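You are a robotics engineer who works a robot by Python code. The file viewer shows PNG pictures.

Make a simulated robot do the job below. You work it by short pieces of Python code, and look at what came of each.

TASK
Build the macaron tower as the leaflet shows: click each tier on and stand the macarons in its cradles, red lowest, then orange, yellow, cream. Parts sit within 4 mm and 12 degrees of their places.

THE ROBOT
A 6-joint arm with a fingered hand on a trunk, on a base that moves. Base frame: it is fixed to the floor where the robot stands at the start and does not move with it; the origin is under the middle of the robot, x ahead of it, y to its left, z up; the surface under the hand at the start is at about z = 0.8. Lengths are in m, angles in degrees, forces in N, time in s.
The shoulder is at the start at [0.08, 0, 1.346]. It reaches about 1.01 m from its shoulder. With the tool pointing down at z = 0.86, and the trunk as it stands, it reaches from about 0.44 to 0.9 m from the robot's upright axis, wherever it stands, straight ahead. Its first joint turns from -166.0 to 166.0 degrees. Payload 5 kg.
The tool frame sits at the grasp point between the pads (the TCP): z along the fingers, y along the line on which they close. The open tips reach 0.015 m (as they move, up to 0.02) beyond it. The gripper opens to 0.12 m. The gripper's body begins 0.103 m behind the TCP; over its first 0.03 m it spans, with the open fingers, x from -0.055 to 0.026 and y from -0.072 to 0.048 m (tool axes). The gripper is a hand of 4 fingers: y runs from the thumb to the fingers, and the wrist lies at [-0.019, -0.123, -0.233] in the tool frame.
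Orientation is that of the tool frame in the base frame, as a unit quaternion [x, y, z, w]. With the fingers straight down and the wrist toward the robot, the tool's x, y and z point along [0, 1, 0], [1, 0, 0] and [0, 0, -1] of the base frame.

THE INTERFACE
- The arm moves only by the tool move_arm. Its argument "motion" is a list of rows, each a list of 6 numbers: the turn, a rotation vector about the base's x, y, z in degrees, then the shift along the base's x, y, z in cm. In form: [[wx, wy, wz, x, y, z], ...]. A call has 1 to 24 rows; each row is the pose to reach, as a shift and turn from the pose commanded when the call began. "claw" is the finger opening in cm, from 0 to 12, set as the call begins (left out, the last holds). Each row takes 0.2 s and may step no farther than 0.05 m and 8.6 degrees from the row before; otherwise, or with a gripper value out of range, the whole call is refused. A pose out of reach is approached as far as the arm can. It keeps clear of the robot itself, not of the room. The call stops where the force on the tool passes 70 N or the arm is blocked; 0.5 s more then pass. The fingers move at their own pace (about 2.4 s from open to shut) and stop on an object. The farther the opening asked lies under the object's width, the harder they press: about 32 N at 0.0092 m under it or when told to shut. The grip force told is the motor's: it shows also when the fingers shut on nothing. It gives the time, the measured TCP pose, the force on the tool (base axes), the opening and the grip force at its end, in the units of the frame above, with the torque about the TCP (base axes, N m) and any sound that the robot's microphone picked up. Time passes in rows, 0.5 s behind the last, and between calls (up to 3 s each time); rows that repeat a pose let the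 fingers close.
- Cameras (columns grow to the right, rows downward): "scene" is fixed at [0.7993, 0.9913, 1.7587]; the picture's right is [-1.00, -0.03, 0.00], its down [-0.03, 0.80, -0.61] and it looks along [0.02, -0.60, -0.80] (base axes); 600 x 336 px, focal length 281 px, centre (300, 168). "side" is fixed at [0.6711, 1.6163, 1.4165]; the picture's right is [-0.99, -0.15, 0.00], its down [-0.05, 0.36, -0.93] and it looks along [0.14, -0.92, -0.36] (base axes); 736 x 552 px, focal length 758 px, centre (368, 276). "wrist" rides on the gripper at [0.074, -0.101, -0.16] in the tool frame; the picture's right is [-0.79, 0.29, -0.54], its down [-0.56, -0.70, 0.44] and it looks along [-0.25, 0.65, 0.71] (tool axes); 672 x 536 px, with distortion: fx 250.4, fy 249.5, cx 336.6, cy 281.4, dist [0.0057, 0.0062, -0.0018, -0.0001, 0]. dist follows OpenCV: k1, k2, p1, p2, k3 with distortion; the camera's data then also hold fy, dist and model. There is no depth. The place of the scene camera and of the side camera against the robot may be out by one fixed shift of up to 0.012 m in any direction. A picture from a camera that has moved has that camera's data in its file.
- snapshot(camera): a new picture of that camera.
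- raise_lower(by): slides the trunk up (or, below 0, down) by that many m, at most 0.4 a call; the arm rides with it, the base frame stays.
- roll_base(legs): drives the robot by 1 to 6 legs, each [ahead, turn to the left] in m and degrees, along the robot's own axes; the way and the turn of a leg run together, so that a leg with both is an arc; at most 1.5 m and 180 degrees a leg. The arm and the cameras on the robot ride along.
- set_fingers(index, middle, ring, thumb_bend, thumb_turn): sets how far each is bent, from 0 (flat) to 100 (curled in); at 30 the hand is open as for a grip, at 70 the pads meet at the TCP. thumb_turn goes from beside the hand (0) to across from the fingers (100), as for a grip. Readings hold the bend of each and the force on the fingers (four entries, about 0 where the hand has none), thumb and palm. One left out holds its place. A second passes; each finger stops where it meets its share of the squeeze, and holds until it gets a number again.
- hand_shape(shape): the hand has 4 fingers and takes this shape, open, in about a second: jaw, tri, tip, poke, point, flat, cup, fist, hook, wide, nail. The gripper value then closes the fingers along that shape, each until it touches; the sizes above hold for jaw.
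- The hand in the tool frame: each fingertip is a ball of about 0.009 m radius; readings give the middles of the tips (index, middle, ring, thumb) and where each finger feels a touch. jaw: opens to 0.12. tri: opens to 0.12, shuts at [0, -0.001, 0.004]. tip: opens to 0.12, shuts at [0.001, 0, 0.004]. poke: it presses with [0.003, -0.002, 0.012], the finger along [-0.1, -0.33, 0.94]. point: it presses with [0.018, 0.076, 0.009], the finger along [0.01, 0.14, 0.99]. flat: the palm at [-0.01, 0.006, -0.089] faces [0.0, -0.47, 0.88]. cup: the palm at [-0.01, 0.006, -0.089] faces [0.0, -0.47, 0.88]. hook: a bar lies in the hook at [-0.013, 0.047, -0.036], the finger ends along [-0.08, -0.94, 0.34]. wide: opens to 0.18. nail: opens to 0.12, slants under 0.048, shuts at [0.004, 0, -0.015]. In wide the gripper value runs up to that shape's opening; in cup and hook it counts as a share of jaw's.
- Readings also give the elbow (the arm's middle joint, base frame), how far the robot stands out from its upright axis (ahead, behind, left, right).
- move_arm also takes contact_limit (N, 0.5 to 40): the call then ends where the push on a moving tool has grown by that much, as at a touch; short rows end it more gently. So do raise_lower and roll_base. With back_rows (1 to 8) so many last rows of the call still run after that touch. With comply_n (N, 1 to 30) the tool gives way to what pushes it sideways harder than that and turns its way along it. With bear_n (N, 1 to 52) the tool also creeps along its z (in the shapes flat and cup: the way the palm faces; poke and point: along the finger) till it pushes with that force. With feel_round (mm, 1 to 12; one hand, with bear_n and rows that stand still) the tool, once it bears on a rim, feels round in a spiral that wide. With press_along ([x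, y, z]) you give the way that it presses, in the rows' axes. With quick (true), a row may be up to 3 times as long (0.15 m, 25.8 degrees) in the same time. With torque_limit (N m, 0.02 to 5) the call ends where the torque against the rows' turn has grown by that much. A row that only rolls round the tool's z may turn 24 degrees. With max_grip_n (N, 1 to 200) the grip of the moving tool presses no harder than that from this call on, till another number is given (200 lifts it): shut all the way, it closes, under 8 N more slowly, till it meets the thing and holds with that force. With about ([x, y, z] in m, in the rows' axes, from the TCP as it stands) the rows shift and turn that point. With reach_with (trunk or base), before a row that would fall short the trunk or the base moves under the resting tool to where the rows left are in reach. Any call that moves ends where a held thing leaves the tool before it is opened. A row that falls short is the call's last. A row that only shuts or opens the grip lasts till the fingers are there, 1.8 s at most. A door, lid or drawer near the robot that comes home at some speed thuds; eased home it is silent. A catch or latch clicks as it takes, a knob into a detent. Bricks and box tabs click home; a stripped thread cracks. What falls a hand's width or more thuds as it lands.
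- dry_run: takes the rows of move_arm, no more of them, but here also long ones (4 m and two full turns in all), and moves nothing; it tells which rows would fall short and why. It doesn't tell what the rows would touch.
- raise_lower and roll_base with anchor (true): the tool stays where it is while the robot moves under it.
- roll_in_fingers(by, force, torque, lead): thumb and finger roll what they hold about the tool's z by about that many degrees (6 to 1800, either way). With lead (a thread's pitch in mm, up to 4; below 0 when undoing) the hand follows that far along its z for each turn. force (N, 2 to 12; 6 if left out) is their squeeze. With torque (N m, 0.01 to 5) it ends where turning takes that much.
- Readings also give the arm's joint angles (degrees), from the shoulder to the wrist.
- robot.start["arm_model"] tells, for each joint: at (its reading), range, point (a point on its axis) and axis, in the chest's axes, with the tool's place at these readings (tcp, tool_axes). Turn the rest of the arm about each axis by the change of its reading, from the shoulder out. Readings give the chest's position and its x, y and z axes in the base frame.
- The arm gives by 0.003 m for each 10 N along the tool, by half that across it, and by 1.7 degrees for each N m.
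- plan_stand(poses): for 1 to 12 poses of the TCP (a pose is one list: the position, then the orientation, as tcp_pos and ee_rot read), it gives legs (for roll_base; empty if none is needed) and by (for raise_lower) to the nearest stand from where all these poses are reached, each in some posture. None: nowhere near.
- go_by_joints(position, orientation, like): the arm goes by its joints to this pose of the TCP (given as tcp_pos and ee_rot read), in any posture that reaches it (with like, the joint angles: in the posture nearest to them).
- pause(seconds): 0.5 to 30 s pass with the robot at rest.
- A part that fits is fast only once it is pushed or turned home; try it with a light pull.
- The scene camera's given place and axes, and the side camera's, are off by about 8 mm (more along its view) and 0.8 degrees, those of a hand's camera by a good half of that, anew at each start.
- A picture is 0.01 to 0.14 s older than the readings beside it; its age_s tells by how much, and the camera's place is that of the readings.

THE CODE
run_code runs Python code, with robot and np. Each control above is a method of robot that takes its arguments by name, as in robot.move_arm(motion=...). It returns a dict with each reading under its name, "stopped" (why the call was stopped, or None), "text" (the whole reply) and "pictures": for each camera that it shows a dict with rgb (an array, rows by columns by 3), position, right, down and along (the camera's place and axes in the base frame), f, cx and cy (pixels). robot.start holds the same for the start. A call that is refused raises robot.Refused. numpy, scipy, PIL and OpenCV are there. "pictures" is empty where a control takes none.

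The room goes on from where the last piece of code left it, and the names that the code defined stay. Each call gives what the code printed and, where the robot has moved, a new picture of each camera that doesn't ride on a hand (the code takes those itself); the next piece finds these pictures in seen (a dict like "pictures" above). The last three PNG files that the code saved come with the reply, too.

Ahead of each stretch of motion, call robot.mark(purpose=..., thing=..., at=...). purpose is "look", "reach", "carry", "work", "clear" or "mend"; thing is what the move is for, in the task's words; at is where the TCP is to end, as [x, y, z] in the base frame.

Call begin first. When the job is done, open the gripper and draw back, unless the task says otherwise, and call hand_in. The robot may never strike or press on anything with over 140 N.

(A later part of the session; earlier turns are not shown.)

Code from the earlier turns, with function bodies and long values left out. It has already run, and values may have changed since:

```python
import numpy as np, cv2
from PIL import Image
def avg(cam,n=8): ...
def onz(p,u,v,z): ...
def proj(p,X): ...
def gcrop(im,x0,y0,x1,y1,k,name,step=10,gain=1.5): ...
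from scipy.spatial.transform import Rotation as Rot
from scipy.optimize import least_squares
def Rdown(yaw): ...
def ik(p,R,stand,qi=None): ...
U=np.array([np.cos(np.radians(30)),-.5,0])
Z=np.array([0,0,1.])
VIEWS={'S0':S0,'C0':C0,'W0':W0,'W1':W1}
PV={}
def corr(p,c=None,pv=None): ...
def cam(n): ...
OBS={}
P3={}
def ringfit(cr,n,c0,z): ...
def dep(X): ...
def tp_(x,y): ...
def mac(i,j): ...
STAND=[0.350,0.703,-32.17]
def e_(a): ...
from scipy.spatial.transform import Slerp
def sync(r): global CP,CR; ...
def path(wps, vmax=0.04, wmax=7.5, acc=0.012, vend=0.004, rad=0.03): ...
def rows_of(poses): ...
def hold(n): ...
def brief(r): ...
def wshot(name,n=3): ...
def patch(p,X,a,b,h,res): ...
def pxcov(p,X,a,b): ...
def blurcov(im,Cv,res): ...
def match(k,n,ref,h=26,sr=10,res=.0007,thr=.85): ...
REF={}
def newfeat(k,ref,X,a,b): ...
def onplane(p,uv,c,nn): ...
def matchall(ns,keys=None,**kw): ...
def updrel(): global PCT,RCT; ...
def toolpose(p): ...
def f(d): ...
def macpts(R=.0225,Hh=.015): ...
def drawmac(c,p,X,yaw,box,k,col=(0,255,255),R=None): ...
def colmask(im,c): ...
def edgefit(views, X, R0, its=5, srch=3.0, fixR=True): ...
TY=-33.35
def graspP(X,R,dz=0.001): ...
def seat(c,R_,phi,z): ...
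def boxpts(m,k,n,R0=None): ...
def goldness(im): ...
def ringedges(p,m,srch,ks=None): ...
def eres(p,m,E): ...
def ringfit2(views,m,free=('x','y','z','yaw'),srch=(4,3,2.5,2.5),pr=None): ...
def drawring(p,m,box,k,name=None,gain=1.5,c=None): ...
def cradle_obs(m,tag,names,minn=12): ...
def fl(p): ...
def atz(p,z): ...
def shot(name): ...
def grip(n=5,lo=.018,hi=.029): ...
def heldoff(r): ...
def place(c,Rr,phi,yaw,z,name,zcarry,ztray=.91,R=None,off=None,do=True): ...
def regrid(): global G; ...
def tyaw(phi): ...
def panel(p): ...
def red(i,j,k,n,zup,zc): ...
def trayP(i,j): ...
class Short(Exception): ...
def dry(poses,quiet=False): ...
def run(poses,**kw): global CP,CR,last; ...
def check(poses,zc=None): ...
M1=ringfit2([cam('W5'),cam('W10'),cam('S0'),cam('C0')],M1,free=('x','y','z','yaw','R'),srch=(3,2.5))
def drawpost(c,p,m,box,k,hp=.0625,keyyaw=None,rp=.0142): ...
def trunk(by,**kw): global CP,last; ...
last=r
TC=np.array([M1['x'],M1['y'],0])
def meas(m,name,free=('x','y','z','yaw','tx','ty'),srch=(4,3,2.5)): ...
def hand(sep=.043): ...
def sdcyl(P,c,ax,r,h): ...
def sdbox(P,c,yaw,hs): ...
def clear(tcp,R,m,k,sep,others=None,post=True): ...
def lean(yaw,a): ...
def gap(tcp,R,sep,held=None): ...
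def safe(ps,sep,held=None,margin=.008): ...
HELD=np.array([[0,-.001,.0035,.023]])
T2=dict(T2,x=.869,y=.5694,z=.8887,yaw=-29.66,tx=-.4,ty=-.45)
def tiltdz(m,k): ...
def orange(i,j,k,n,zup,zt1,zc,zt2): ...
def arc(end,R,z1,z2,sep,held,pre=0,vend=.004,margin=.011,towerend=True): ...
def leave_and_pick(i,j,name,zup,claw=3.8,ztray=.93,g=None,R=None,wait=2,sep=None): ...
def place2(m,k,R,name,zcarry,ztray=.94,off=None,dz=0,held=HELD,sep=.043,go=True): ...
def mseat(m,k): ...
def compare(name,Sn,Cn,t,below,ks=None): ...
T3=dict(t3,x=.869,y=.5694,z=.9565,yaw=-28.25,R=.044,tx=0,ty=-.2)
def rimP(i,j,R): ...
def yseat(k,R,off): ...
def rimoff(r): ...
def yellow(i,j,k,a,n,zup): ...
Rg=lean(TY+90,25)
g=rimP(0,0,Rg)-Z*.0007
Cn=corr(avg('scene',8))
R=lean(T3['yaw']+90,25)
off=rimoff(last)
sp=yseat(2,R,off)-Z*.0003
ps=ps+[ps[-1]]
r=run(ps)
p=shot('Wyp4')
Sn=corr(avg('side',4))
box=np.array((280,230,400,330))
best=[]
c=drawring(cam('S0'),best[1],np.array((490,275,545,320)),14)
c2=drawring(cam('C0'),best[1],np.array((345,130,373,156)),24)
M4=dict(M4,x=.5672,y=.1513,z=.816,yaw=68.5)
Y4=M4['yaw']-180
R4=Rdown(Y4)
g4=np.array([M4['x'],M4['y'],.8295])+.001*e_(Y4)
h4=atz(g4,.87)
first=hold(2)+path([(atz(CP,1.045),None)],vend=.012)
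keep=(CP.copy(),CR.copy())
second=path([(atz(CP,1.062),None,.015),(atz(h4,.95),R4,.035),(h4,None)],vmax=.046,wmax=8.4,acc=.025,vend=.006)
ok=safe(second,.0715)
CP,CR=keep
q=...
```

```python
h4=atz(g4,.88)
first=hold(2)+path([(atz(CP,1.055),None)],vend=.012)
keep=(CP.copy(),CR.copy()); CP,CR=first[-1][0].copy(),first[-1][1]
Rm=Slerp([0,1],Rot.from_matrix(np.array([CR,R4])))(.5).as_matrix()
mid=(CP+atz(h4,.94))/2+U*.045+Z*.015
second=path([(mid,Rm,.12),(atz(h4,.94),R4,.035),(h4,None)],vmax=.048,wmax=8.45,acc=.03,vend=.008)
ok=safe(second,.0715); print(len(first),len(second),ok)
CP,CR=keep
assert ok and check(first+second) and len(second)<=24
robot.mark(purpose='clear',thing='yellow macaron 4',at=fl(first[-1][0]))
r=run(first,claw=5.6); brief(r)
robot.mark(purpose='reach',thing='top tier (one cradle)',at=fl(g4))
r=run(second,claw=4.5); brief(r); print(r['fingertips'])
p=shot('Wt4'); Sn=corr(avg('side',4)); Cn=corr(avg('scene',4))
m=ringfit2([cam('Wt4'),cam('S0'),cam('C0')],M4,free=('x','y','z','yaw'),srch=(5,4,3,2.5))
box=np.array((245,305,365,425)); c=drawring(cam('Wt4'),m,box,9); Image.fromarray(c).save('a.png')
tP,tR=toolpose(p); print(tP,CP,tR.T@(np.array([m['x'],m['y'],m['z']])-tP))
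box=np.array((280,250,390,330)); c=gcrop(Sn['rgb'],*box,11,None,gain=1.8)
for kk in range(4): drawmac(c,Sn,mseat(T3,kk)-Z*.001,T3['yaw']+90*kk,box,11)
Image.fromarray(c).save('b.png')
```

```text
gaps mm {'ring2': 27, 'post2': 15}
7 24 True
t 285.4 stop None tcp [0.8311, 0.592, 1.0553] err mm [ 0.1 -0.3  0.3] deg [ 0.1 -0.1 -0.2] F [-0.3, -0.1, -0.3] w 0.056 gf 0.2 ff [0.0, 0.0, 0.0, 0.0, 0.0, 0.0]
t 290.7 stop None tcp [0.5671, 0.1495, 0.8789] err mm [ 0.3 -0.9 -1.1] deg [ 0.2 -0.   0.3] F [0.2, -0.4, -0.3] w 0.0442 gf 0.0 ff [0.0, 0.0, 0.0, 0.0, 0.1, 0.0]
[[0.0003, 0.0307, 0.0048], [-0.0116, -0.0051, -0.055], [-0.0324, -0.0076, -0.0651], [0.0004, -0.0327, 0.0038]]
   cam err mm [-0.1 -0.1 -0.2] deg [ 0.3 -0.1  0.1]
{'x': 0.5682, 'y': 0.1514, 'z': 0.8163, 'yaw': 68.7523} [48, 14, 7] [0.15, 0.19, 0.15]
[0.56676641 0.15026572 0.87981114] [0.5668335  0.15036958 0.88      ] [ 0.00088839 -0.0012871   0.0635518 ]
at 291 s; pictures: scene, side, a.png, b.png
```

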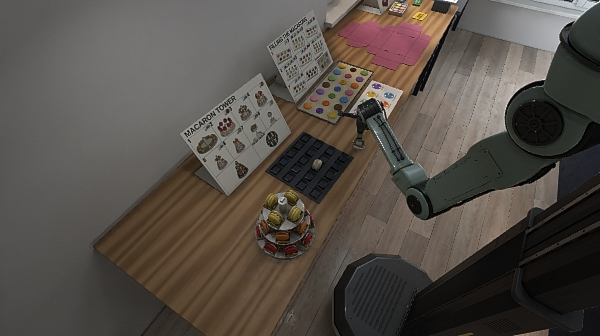

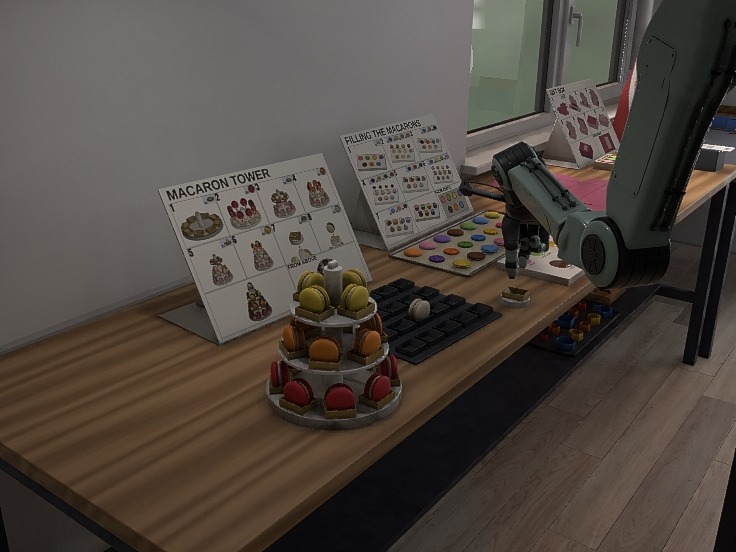

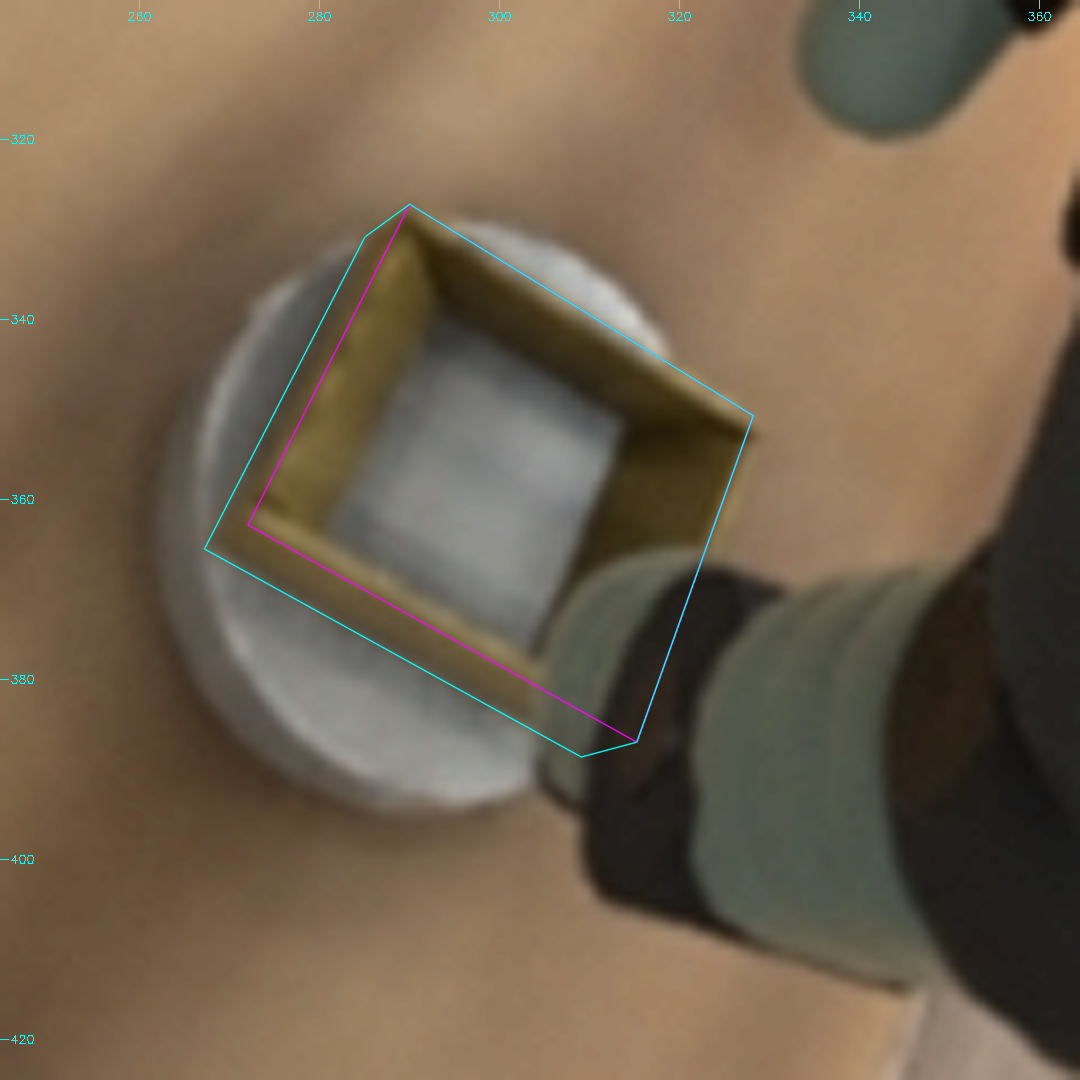

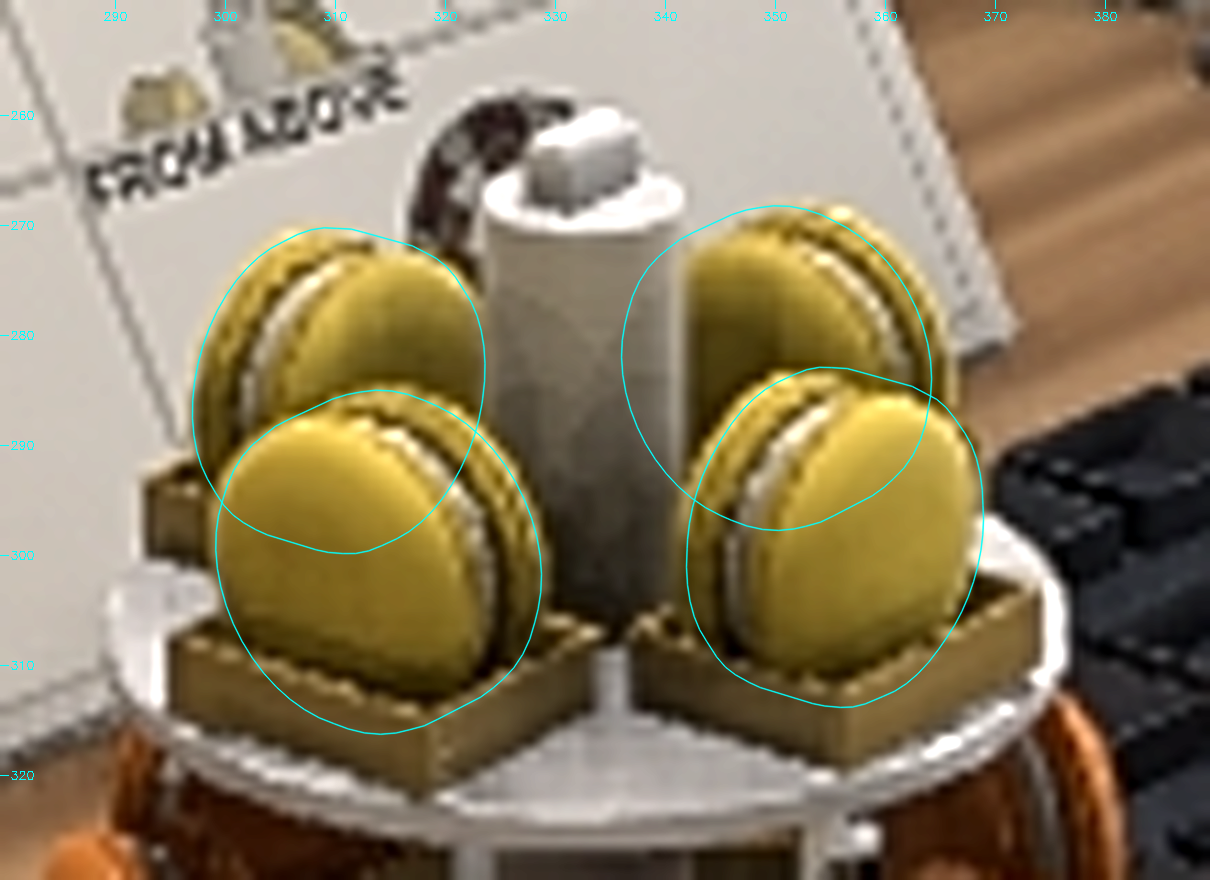

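```python
M4=m; c4=atz(CP+CR@np.array([.0004,-.0002,0]),.8298); R4=Rdown(M4['yaw']-180-.2)
r=run(path([(c4+Z*.008,R4)],vmax=.02)); brief(r)
r=run([(c4+Z*z,R4) for z in (.005,.003,.001,-.001,-.0025,-.004)],contact_limit=2); brief(r); print(r['fingertips'])
p=shot('Wt4b'); tP,tR=toolpose(p); m=ringfit2([cam('Wt4b')],M4,free=('x','y','yaw'),srch=(4,3,2.5)); print(tP,tR.T@(np.array([m['x'],m['y'],m['z']])-tP))
box=np.array((275,280,395,400)); c=drawring(cam('Wt4b'),m,box,8); Image.fromarray(c).save('a.png')
gcrop(avg('side',4)['rgb'],485,250,550,315,14,'b.png',gain=2.2)
```

```text
t 291.9 stop None tcp [0.5682, 0.1497, 0.8381] err mm [ 0.9 -0.7  0.3] deg [ 0.2 -0.   0.2] F [0.9, 0.2, -0.5] w 0.0442 gf 0.1 ff [0.1, 0.0, 0.0, 0.1, 0.1, 0.0]
t 293.6 stop None tcp [0.5678, 0.1502, 0.8253] err mm [ 0.5 -0.2 -0.5] deg [ 0.1 -0.   0.2] F [-0.5, -1.0, 1.9] w 0.0442 gf 0.0 ff [0.7, 0.0, 0.0, 0.0, 0.8, 0.0]
    ['touch: [[-0.0002, 0.0282, 0.0129], -, -, [0.0005, -0.0296, 0.0125]]']
[[0.0003, 0.0307, 0.0048], [-0.0116, -0.0051, -0.055], [-0.0324, -0.0076, -0.0651], [0.0004, -0.0327, 0.0038]]
   cam err mm [-0.  -0.3 -0.2] deg [ 0.1 -0.1  0.2]
{'x': 0.5687, 'y': 0.1527, 'yaw': 69.1939} [2] [0.01]
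[0.56723011 0.15009785 0.82563579] [ 0.00043685 -0.00296713  0.00937525]
at 294 s; pictures: scene, side, a.png, b.png
```

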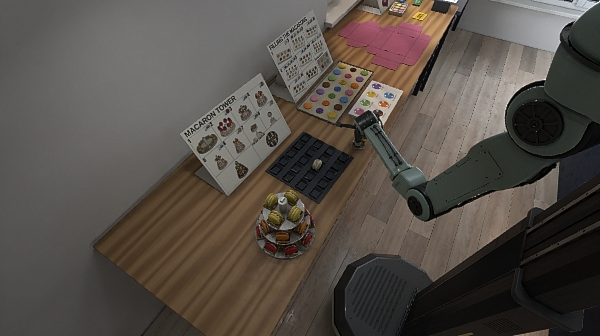

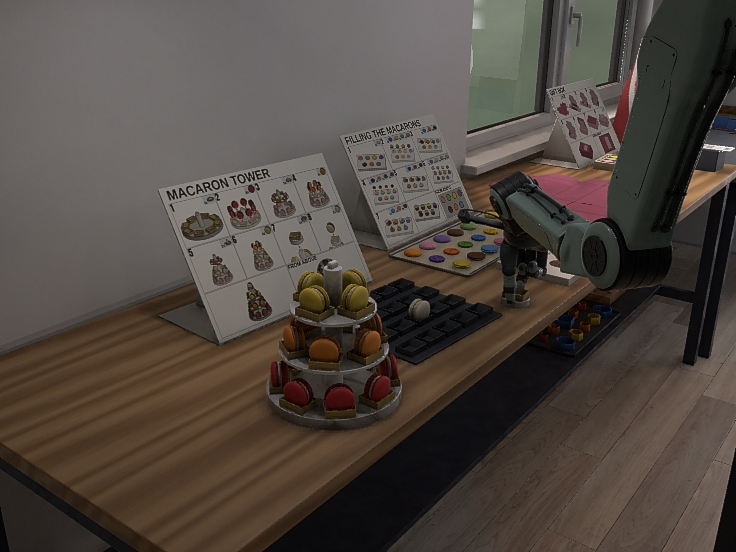

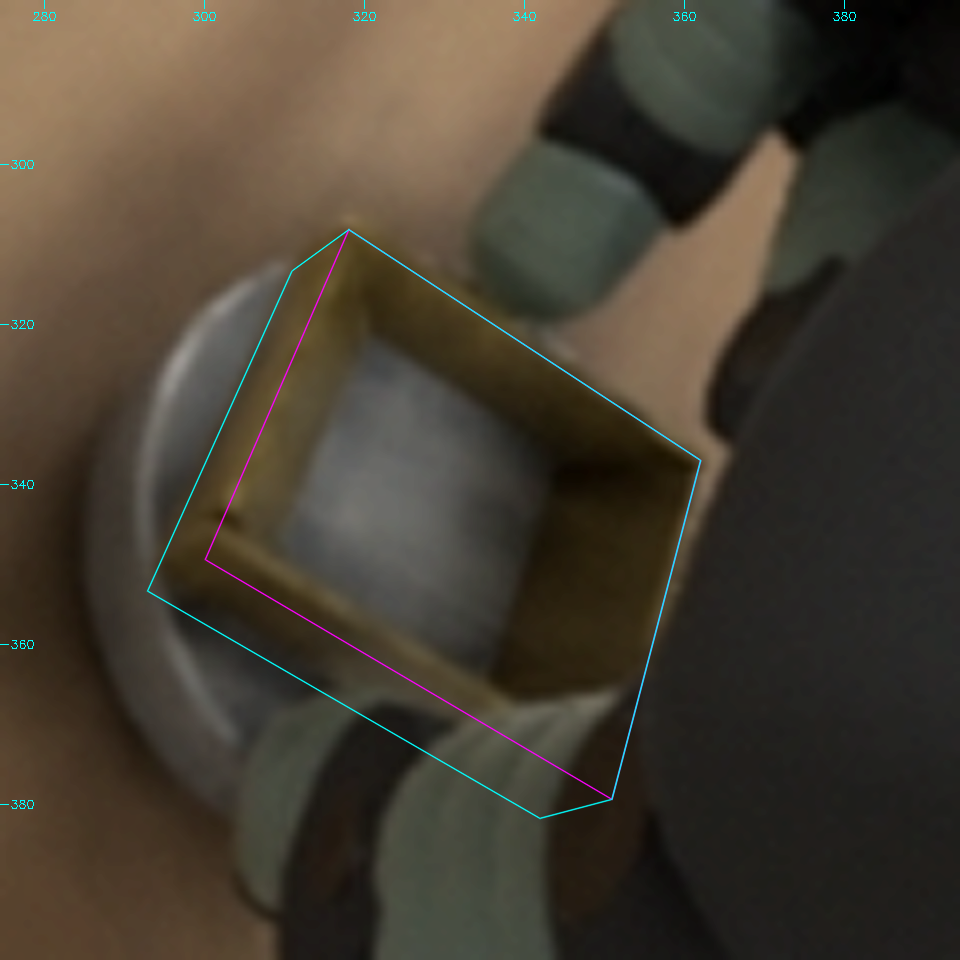

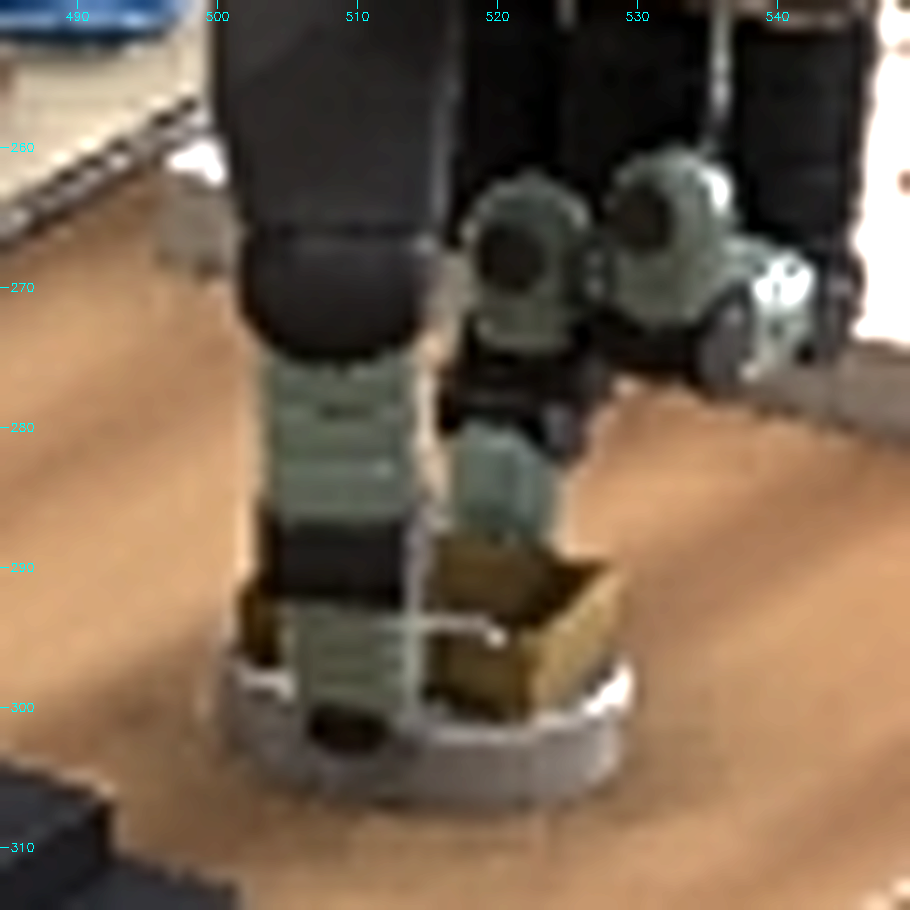

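```python
r=run([(CP+Z*.0013,CR)]*3,claw=0,max_grip_n=10); brief(r); print(r['fingertips'])
p=shot('Wt4c'); tP,tR=toolpose(p)
box=np.array((275,280,395,400)); c=drawring(cam('Wt4c'),M4,box,8,gain=2.2); Image.fromarray(c).save('a.png')
gcrop(avg('side',4)['rgb'],485,250,550,315,14,'b.png',gain=2.2)
print(tR.T@(np.array([M4['x'],M4['y'],M4['z']])-tP))
```

```text
t 294.7 stop None tcp [0.5677, 0.1498, 0.8275] err mm [ 0.4 -0.6  0.4] deg [ 0.1 -0.   0.2] F [-0.7, 0.5, 1.8] w 0.0337 gf 9.5 ff [7.3, 0.1, 0.1, 0.0, 6.9, 0.0]
    ['mean force: [-0.09, -0.09, 1.21]', 'touch: [[0.0, 0.027, 0.0151], -, -, [-0.0016, -0.027, 0.0086]]']
[[0.0012, 0.026, 0.0043], [-0.012, -0.0038, -0.0564], [-0.0322, -0.0084, -0.0671], [0.0003, -0.0282, 0.0033]]
   cam err mm [-0.5  0.3  0.4] deg [ 0.1 -0.1  0.2]
[ 0.00109768 -0.00114853  0.01120417]
at 295 s; pictures: scene, side, a.png, b.png
```

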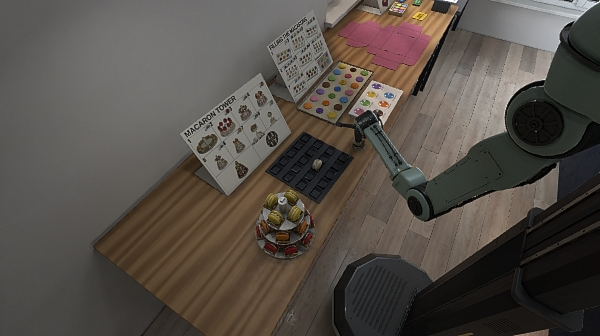

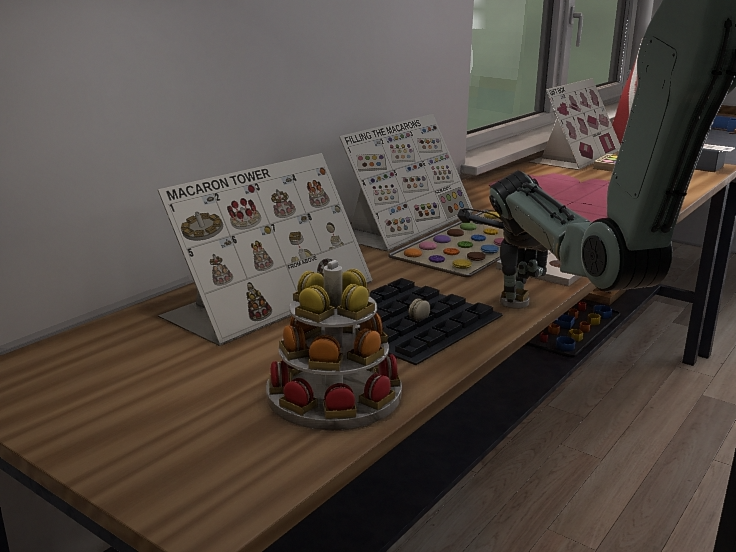

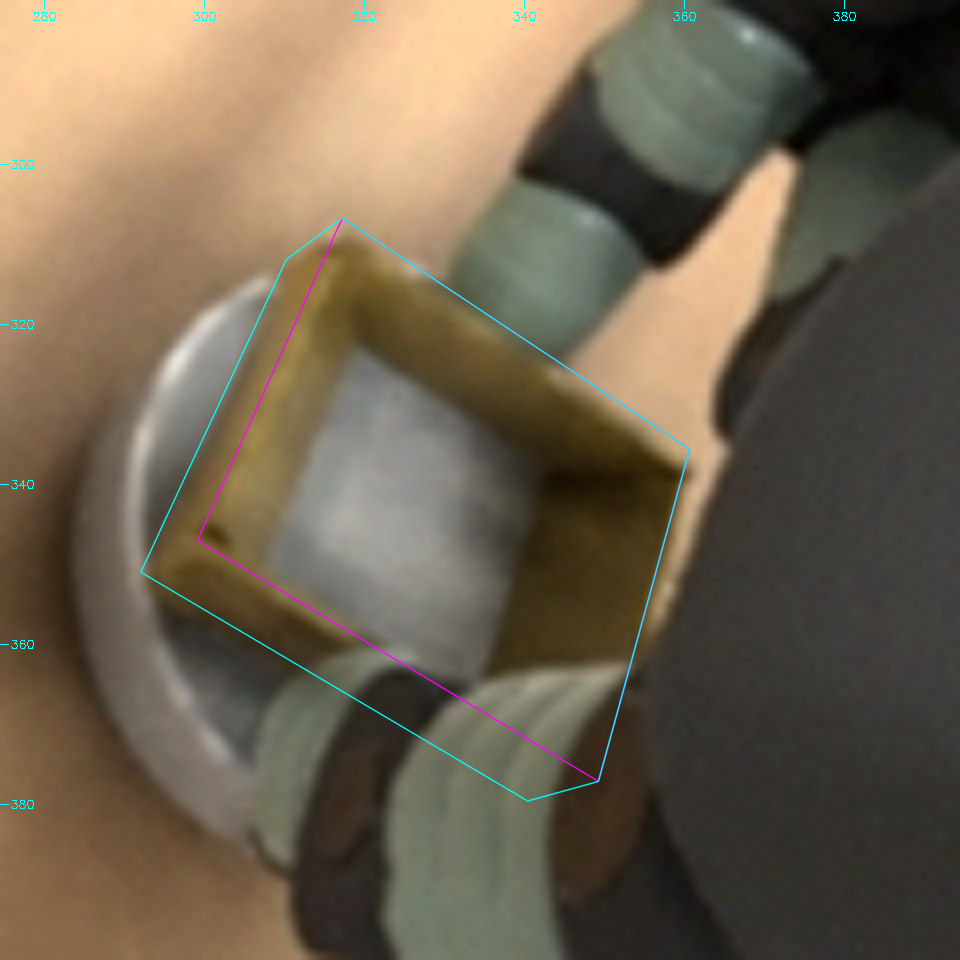

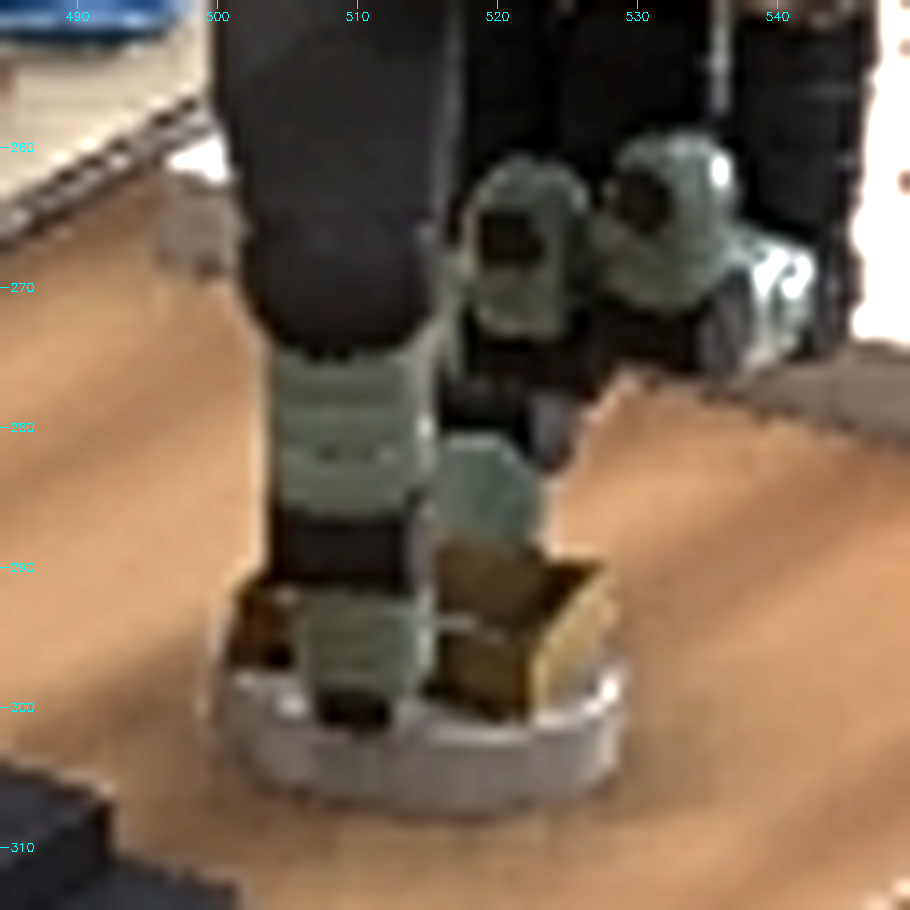

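```python
robot.mark(purpose='carry',thing='top tier onto the post of the third',at=fl(atz(TC,1.042)))
c=CP.copy()
r=run([(c+Z*z,CR) for z in (.0007,.0014,.0022,.0035,.006,.009,.012)]); brief(r); print(r['fingertips'])
p=shot('Wt4d'); tP,tR=toolpose(p)
box=np.array((275,280,395,400)); c=drawring(cam('Wt4d'),dict(M4,z=M4['z']+.012),box,8,gain=2.2); Image.fromarray(c).save('a.png')
gcrop(avg('side',4)['rgb'],485,250,550,315,14,'b.png',gain=2.2)
```

```text
t 296.5 stop None tcp [0.5672, 0.1499, 0.8391] err mm [-0.1 -0.5  0. ] deg [ 0.1 -0.   0.2] F [0.0, 0.2, -0.1] w 0.0324 gf 4.8 ff [5.0, 0.0, 0.1, 0.0, 4.8, 0.1]
    ['touch: [[0.0007, 0.0269, 0.015], -, -, [0.0003, -0.0226, 0.0053]]']
[[0.0012, 0.026, 0.0043], [-0.0115, -0.0039, -0.0669], [-0.0326, -0.0071, -0.0756], [0.0005, -0.0275, 0.0036]]
   cam err mm [-0.9  0.7 -0.7] deg [ 0.1 -0.1  0.2]
at 297 s; pictures: scene, side, a.png, b.png
```

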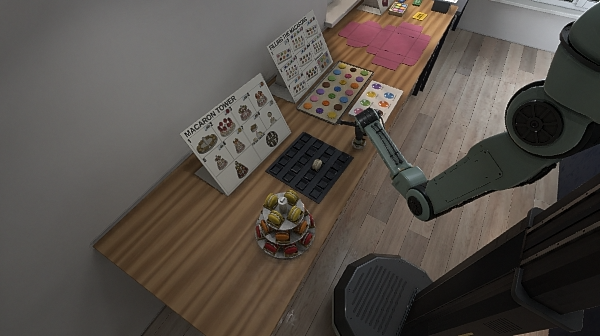

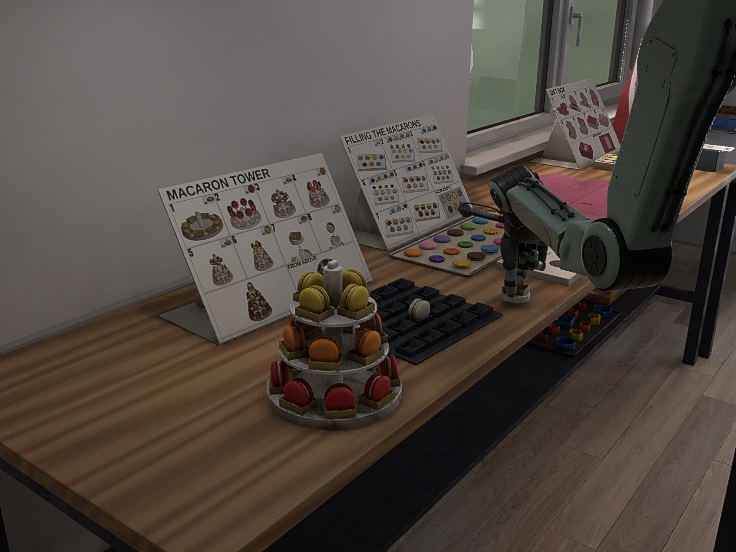

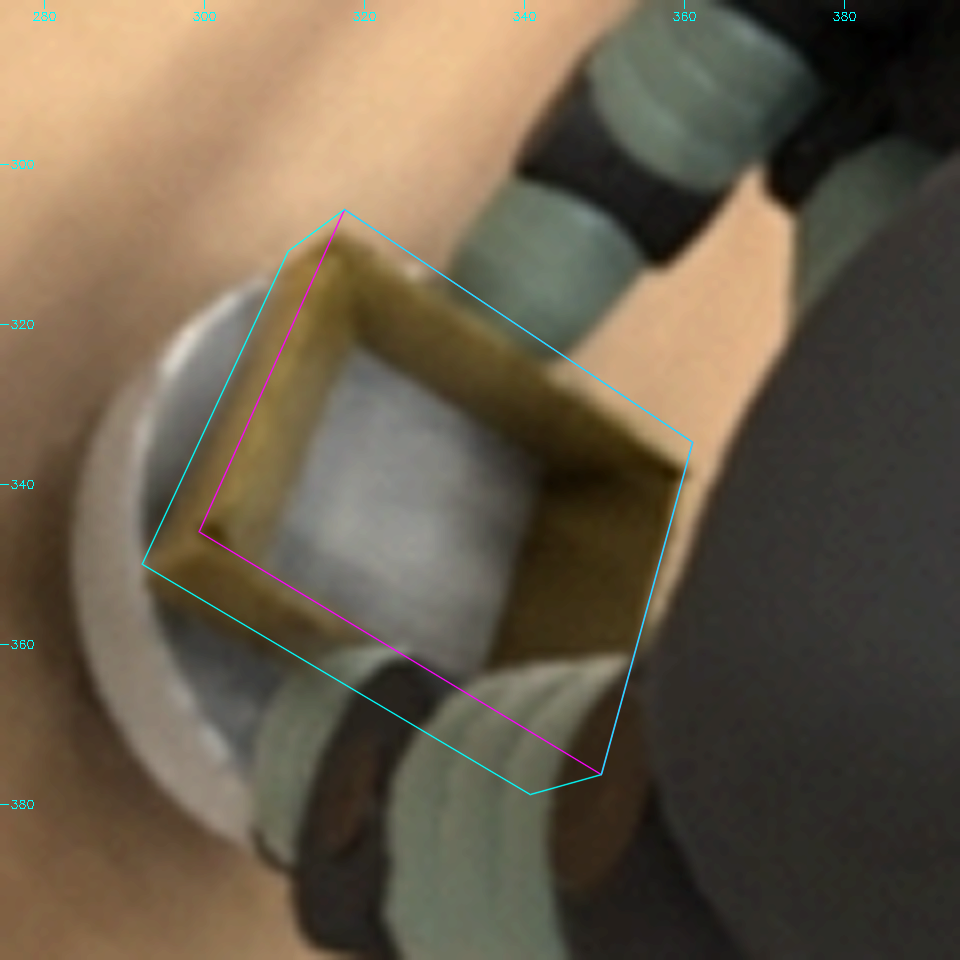

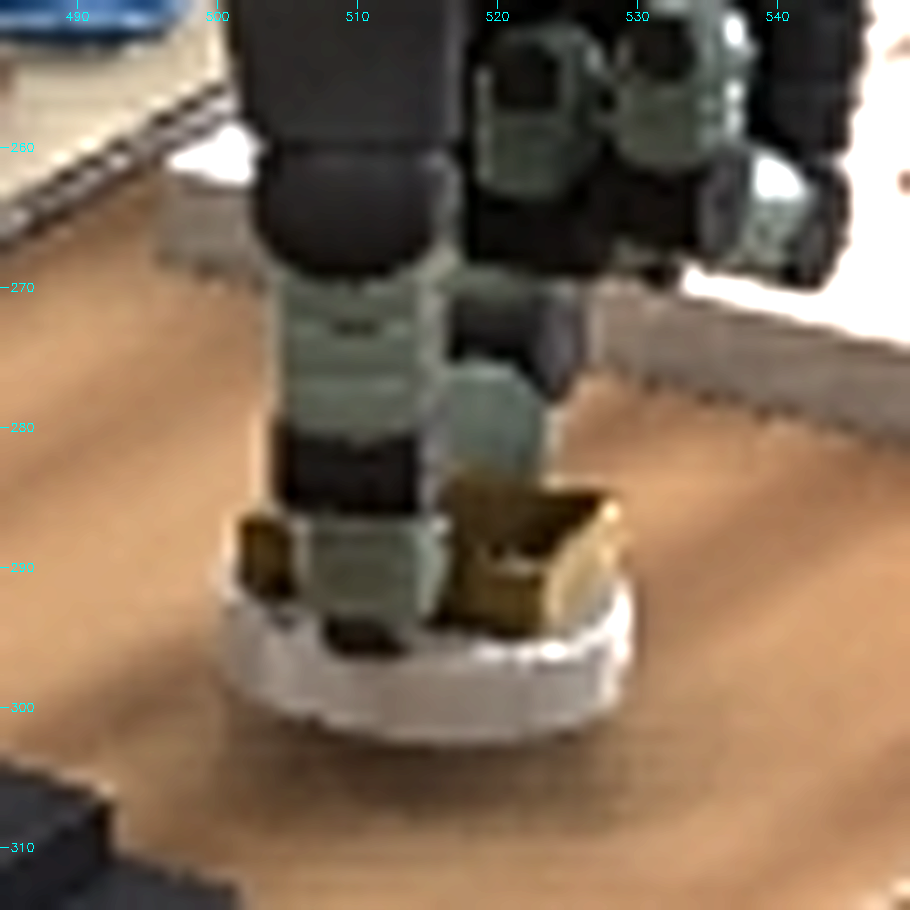

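```python
def px(x,y): return (275+x/8-.5,280+y/8-.5)
pw=cam('Wt4d'); tP,tR=toolpose(VIEWS['Wt4d'])
zt=tP[2]-.0115
fc=[onz(pw,*px(*q),zt) for q in ((357,345),(543,462),(268,565))]
cen=(fc[1]+fc[2])/2; print([ (tR.T@(f-tP)).round(4) for f in fc]); 
tc=[onz(pw,*px(*q),zt+.012) for q in ((338,230),(693,470))]; print([(tR.T@(f-tP)).round(4) for f in tc])
OFF4=tR.T@(cen-tP); dd=tR.T@(tc[0]-tc[1]); dy=np.degrees(np.arctan2(dd[1],dd[0])); print(OFF4,dy)
Y4p=T3['yaw']+dy*.5; R4p=Rdown(Y4p)
PT3=np.array([T3['x']-.0003,T3['y'],0])
hp=atz(PT3,1.0185+.012+.0115+.012)-R4p@(OFF4*[1,1,0]); print(hp)
disc=np.array([[.02*np.cos(t),.02*np.sin(t),.017,.01] for t in np.linspace(0,6.28,8)])
Rm=Slerp([0,1],Rot.from_matrix(np.array([CR,R4p])))(.5).as_matrix()
a_,b_=atz(CP,.93),atz(hp,1.085)
ps=path([(a_,None,.05),((a_+b_)/2+U*.04+Z*.06,Rm,.12),(b_,R4p,.02),(hp,None)],vmax=.042,acc=.01,vend=.002)
print(len(ps),safe(ps,.054,disc),check(ps))
```

```text
[array([0.0128, 0.0134, 0.0115]), array([-0.0118,  0.0137,  0.0115]), array([ 0.0124, -0.0124,  0.0115])]
[array([ 0.0235,  0.0158, -0.0005]), array([-0.0227,  0.0153, -0.0005])]
[0.00031344 0.00064057 0.01149899] 0.5548448026792364
[0.86798725 0.56942363 1.054     ]
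   gaps mm {'ring2': 46, 'post2': 22}
21 True True
at 297 s; pictures: scene, side
```

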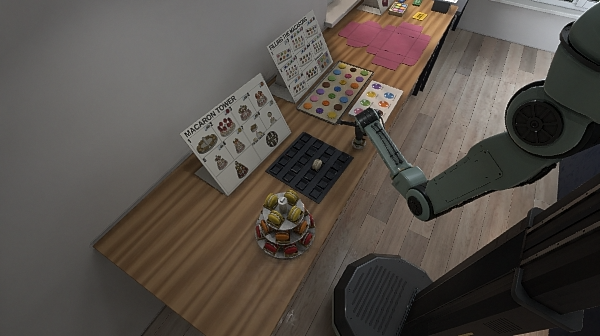

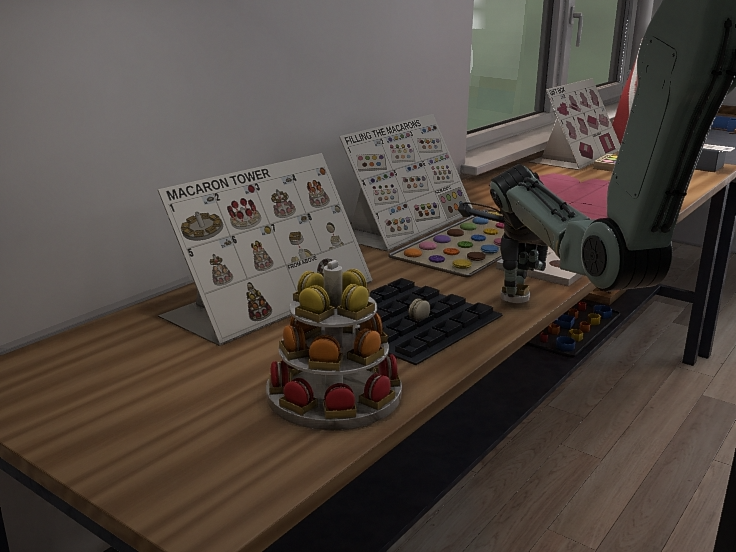

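```python
OFF4=np.array([.0004,-.0022,.0115]); R4p=Rdown(T3['yaw']-.3)
hp=atz(PT3,1.0555)-R4p@(OFF4*[1,1,0])
Rm=Slerp([0,1],Rot.from_matrix(np.array([CR,R4p])))(.5).as_matrix()
a_,b_=atz(CP,.93),atz(hp,1.085)
ps=path([(a_,None,.05),((a_+b_)/2+U*.04+Z*.06,Rm,.12),(b_,R4p,.02),(hp,None)],vmax=.038,acc=.009,vend=.002)
assert len(ps)<=24 and safe(ps,.054,disc) and check(ps)
r=run(ps); brief(r); print(r['fingertips'])
def drawdisc(c,p,X,box,k,col=(0,255,0)):
    t=np.linspace(0,2*np.pi,80)
    for z in (0,-.012): cv2.polylines(c,[((proj(p,X+np.c_[.029*np.cos(t),.029*np.sin(t),z+0*t])-box[:2]+.5)*k*16).astype(np.int32)],True,col,1,cv2.LINE_AA,4)
def look4(name):
    p=shot(name); tP,tR=toolpose(p); Sn=corr(avg('side',6)); Cn=corr(avg('scene',6)); X=tP+tR@OFF4
    m=dict(M4,x=X[0],y=X[1],z=X[2],yaw=T3['yaw'])
    b=ringfit2([cam(name)],T3,free=('x','y'),srch=(3,2.5)); print('   top by wrist',X.round(4),'rel',((X[:2]-[b['x'],b['y']])*1000).round(1))
    m2=ringfit2([Sn,Cn],m,free=('x','y','z'),srch=(3,2.5))
    box=np.array((200,260,400,460)); c=drawring(cam(name),m,box,5); drawring(cam(name),T3,box,5,c=c); drawdisc(c,cam(name),X,box,5); Image.fromarray(c).save('a.png')
    box=np.array((295,215,375,300)); c=gcrop(Sn['rgb'],*box,12,None,gain=1.8); Xi=atz(PT3,m2['z']); drawdisc(c,Sn,Xi,box,12); drawring(Sn,dict(m,x=Xi[0],y=Xi[1],z=Xi[2]),box,12,c=c); drawpost(c,Sn,dict(T3,x=PT3[0]),box,12,hp=.062); Image.fromarray(c).save('b.png')
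    return m,m2,Sn,Cn
m,m2,Sn,Cn=look4('Wt4e')
```

```text
gaps mm {'ring2': 46, 'post2': 22}
t 301.6 stop None tcp [0.8706, 0.5688, 1.0576] err mm [0.2 0.8 2.1] deg [-0.2 -0.3 -0.1] F [-0.4, 0.1, -0.1] w 0.0333 gf 4.2 ff [4.7, 0.0, 0.0, 0.1, 5.1, 0.1]
    ['touch: [[0.0006, 0.0281, 0.0153], -, -, [0.0003, -0.0234, 0.0065]]']
[[0.0012, 0.026, 0.0043], [-0.0115, -0.0039, -0.0669], [-0.033, -0.0067, -0.0758], [0.0005, -0.0275, 0.0036]]
   cam err mm [-0.9  1.3 -0.1] deg [-0.1 -0.2 -0.3]
{'x': 0.8685, 'y': 0.5681} [91] [0.43]
   top by wrist [0.8679 0.5707 1.0439] rel [-0.7  2.5]
{'x': 0.8669, 'y': 0.5725, 'z': 1.0458} [30, 12] [0.24, 0.75]
at 302 s; pictures: scene, side, a.png, b.png
```

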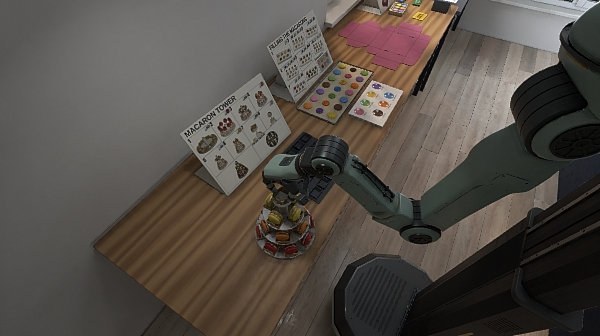

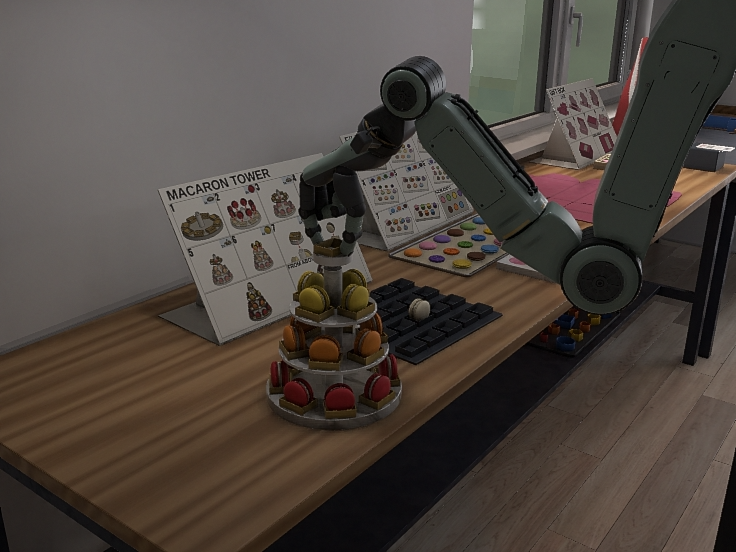

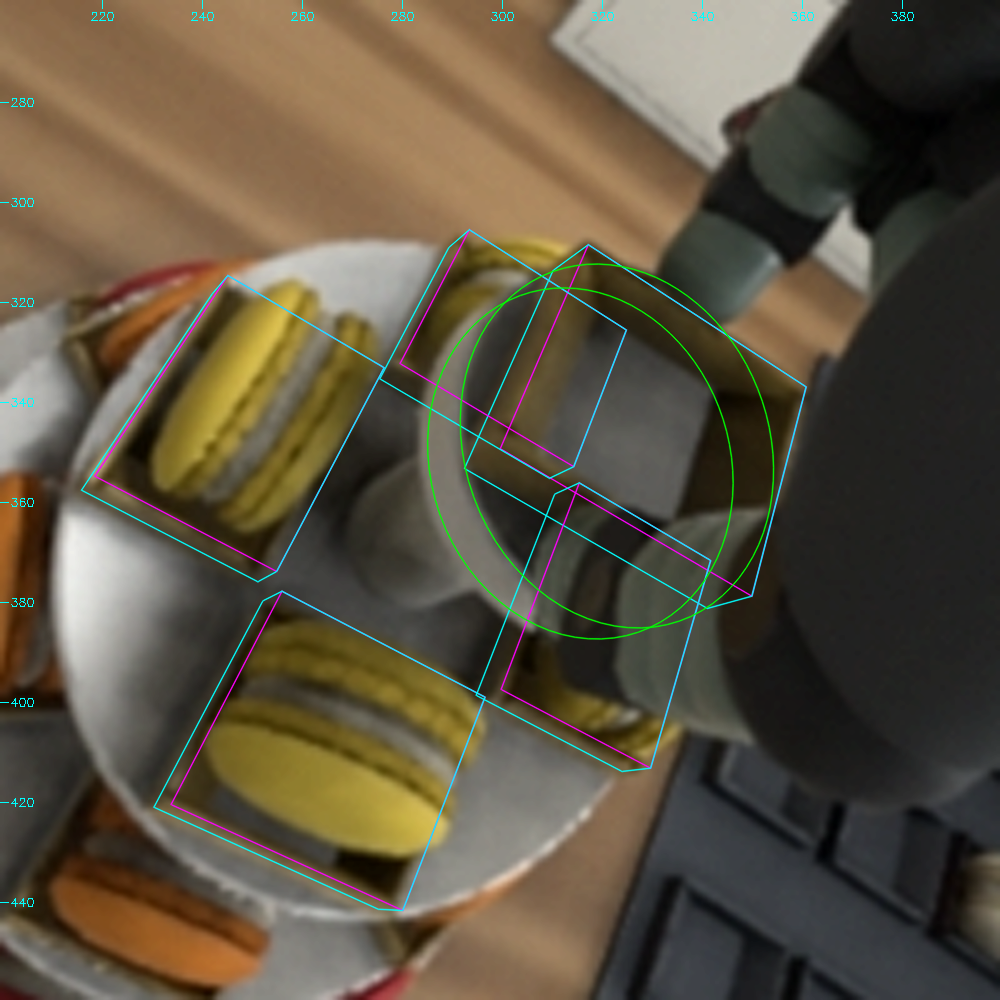

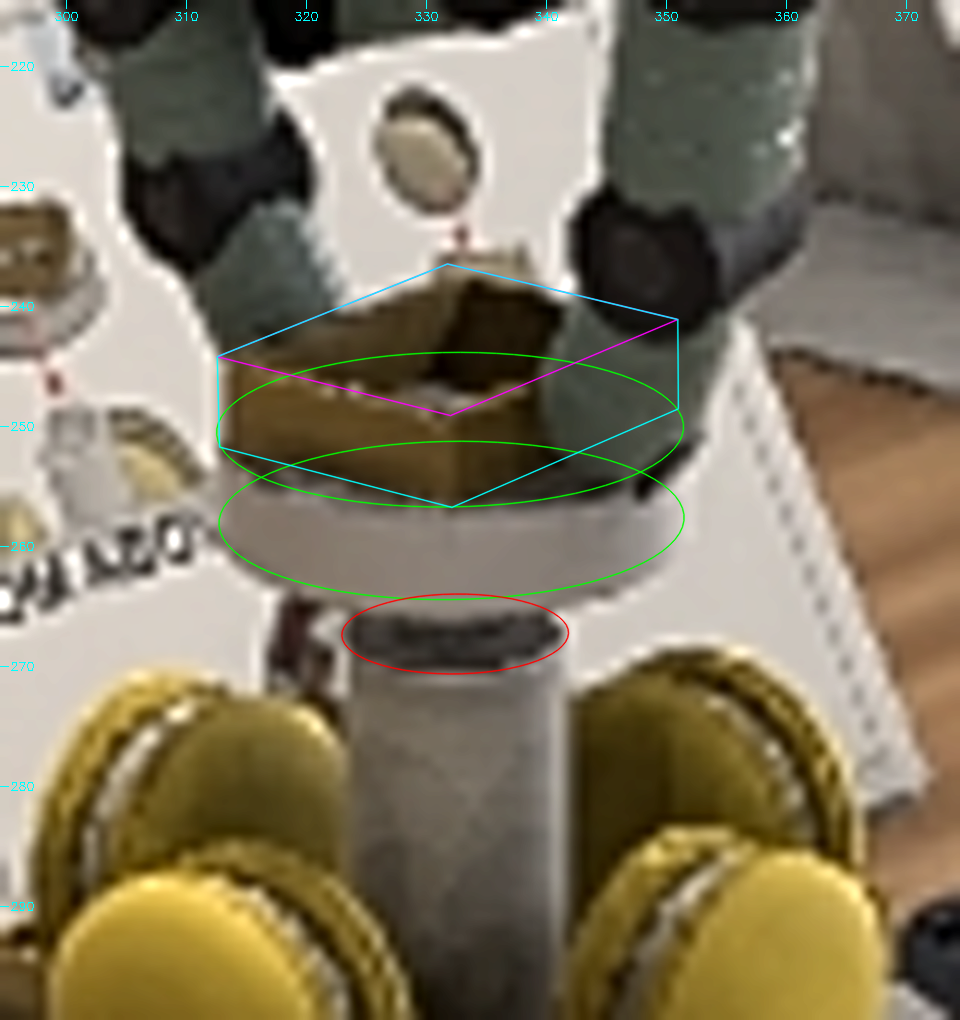

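```python
def pin(name,rings=None):
    rings=rings or [T3,T2,M1]
    keys=[k for k in REF if k[0]=='L' and len(OBS[k])>2]
    ob={k:match(k,name,REF[k]) for k in keys}; ob={k:v for k,v in ob.items() if v is not None}
    d=np.zeros(3)
    for it in range(3):
        p=corr(VIEWS[name],None,np.r_[d,0,0,0]); E=[ringedges(p,m_,2.5) for m_ in rings]
        def f(x):
            q=corr(VIEWS[name],None,np.r_[x*.001,0,0,0])
            return np.concatenate([eres(q,m_,e) for m_,e in zip(rings,E)]+[(proj(q,P3[k])-v)*3 for k,v in ob.items()]+[x*.8])
        d=least_squares(f,d*1000,loss='cauchy',f_scale=.5).x*.001
    PV[name]=np.r_[d,0,0,0]; print('   pinned',(d*1000).round(1),len(ob),[len(e) for e in E]); return d
d=pin('Wt4e'); tP,tR=toolpose(VIEWS['Wt4e']); X=tP+d+tR@OFF4; print(X,(X[:2]-PT3[:2])*1000)
box=np.array((270,290,380,400)); c=gcrop(VIEWS['Wt4e']['rgb'],*box,9,None,gain=2.5); drawring(cam('Wt4e'),dict(M4,x=X[0],y=X[1],z=X[2],yaw=T3['yaw']),box,9,c=c); drawdisc(c,cam('Wt4e'),X,box,9); Image.fromarray(c).save('a.png')
box=np.array((255,160,315,225)); c=gcrop(Cn['rgb'],*box,14,None,gain=2); drawdisc(c,Cn,atz(PT3,X[2]),box,14); Image.fromarray(c).save('b.png')
```

```text
pinned [-0.2  0.3  3.2] 0 [91, 50, 47]
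[0.8676813  0.5709911  1.04706973] [-1.01869948  1.59110067]
at 302 s; pictures: a.png, b.png
```

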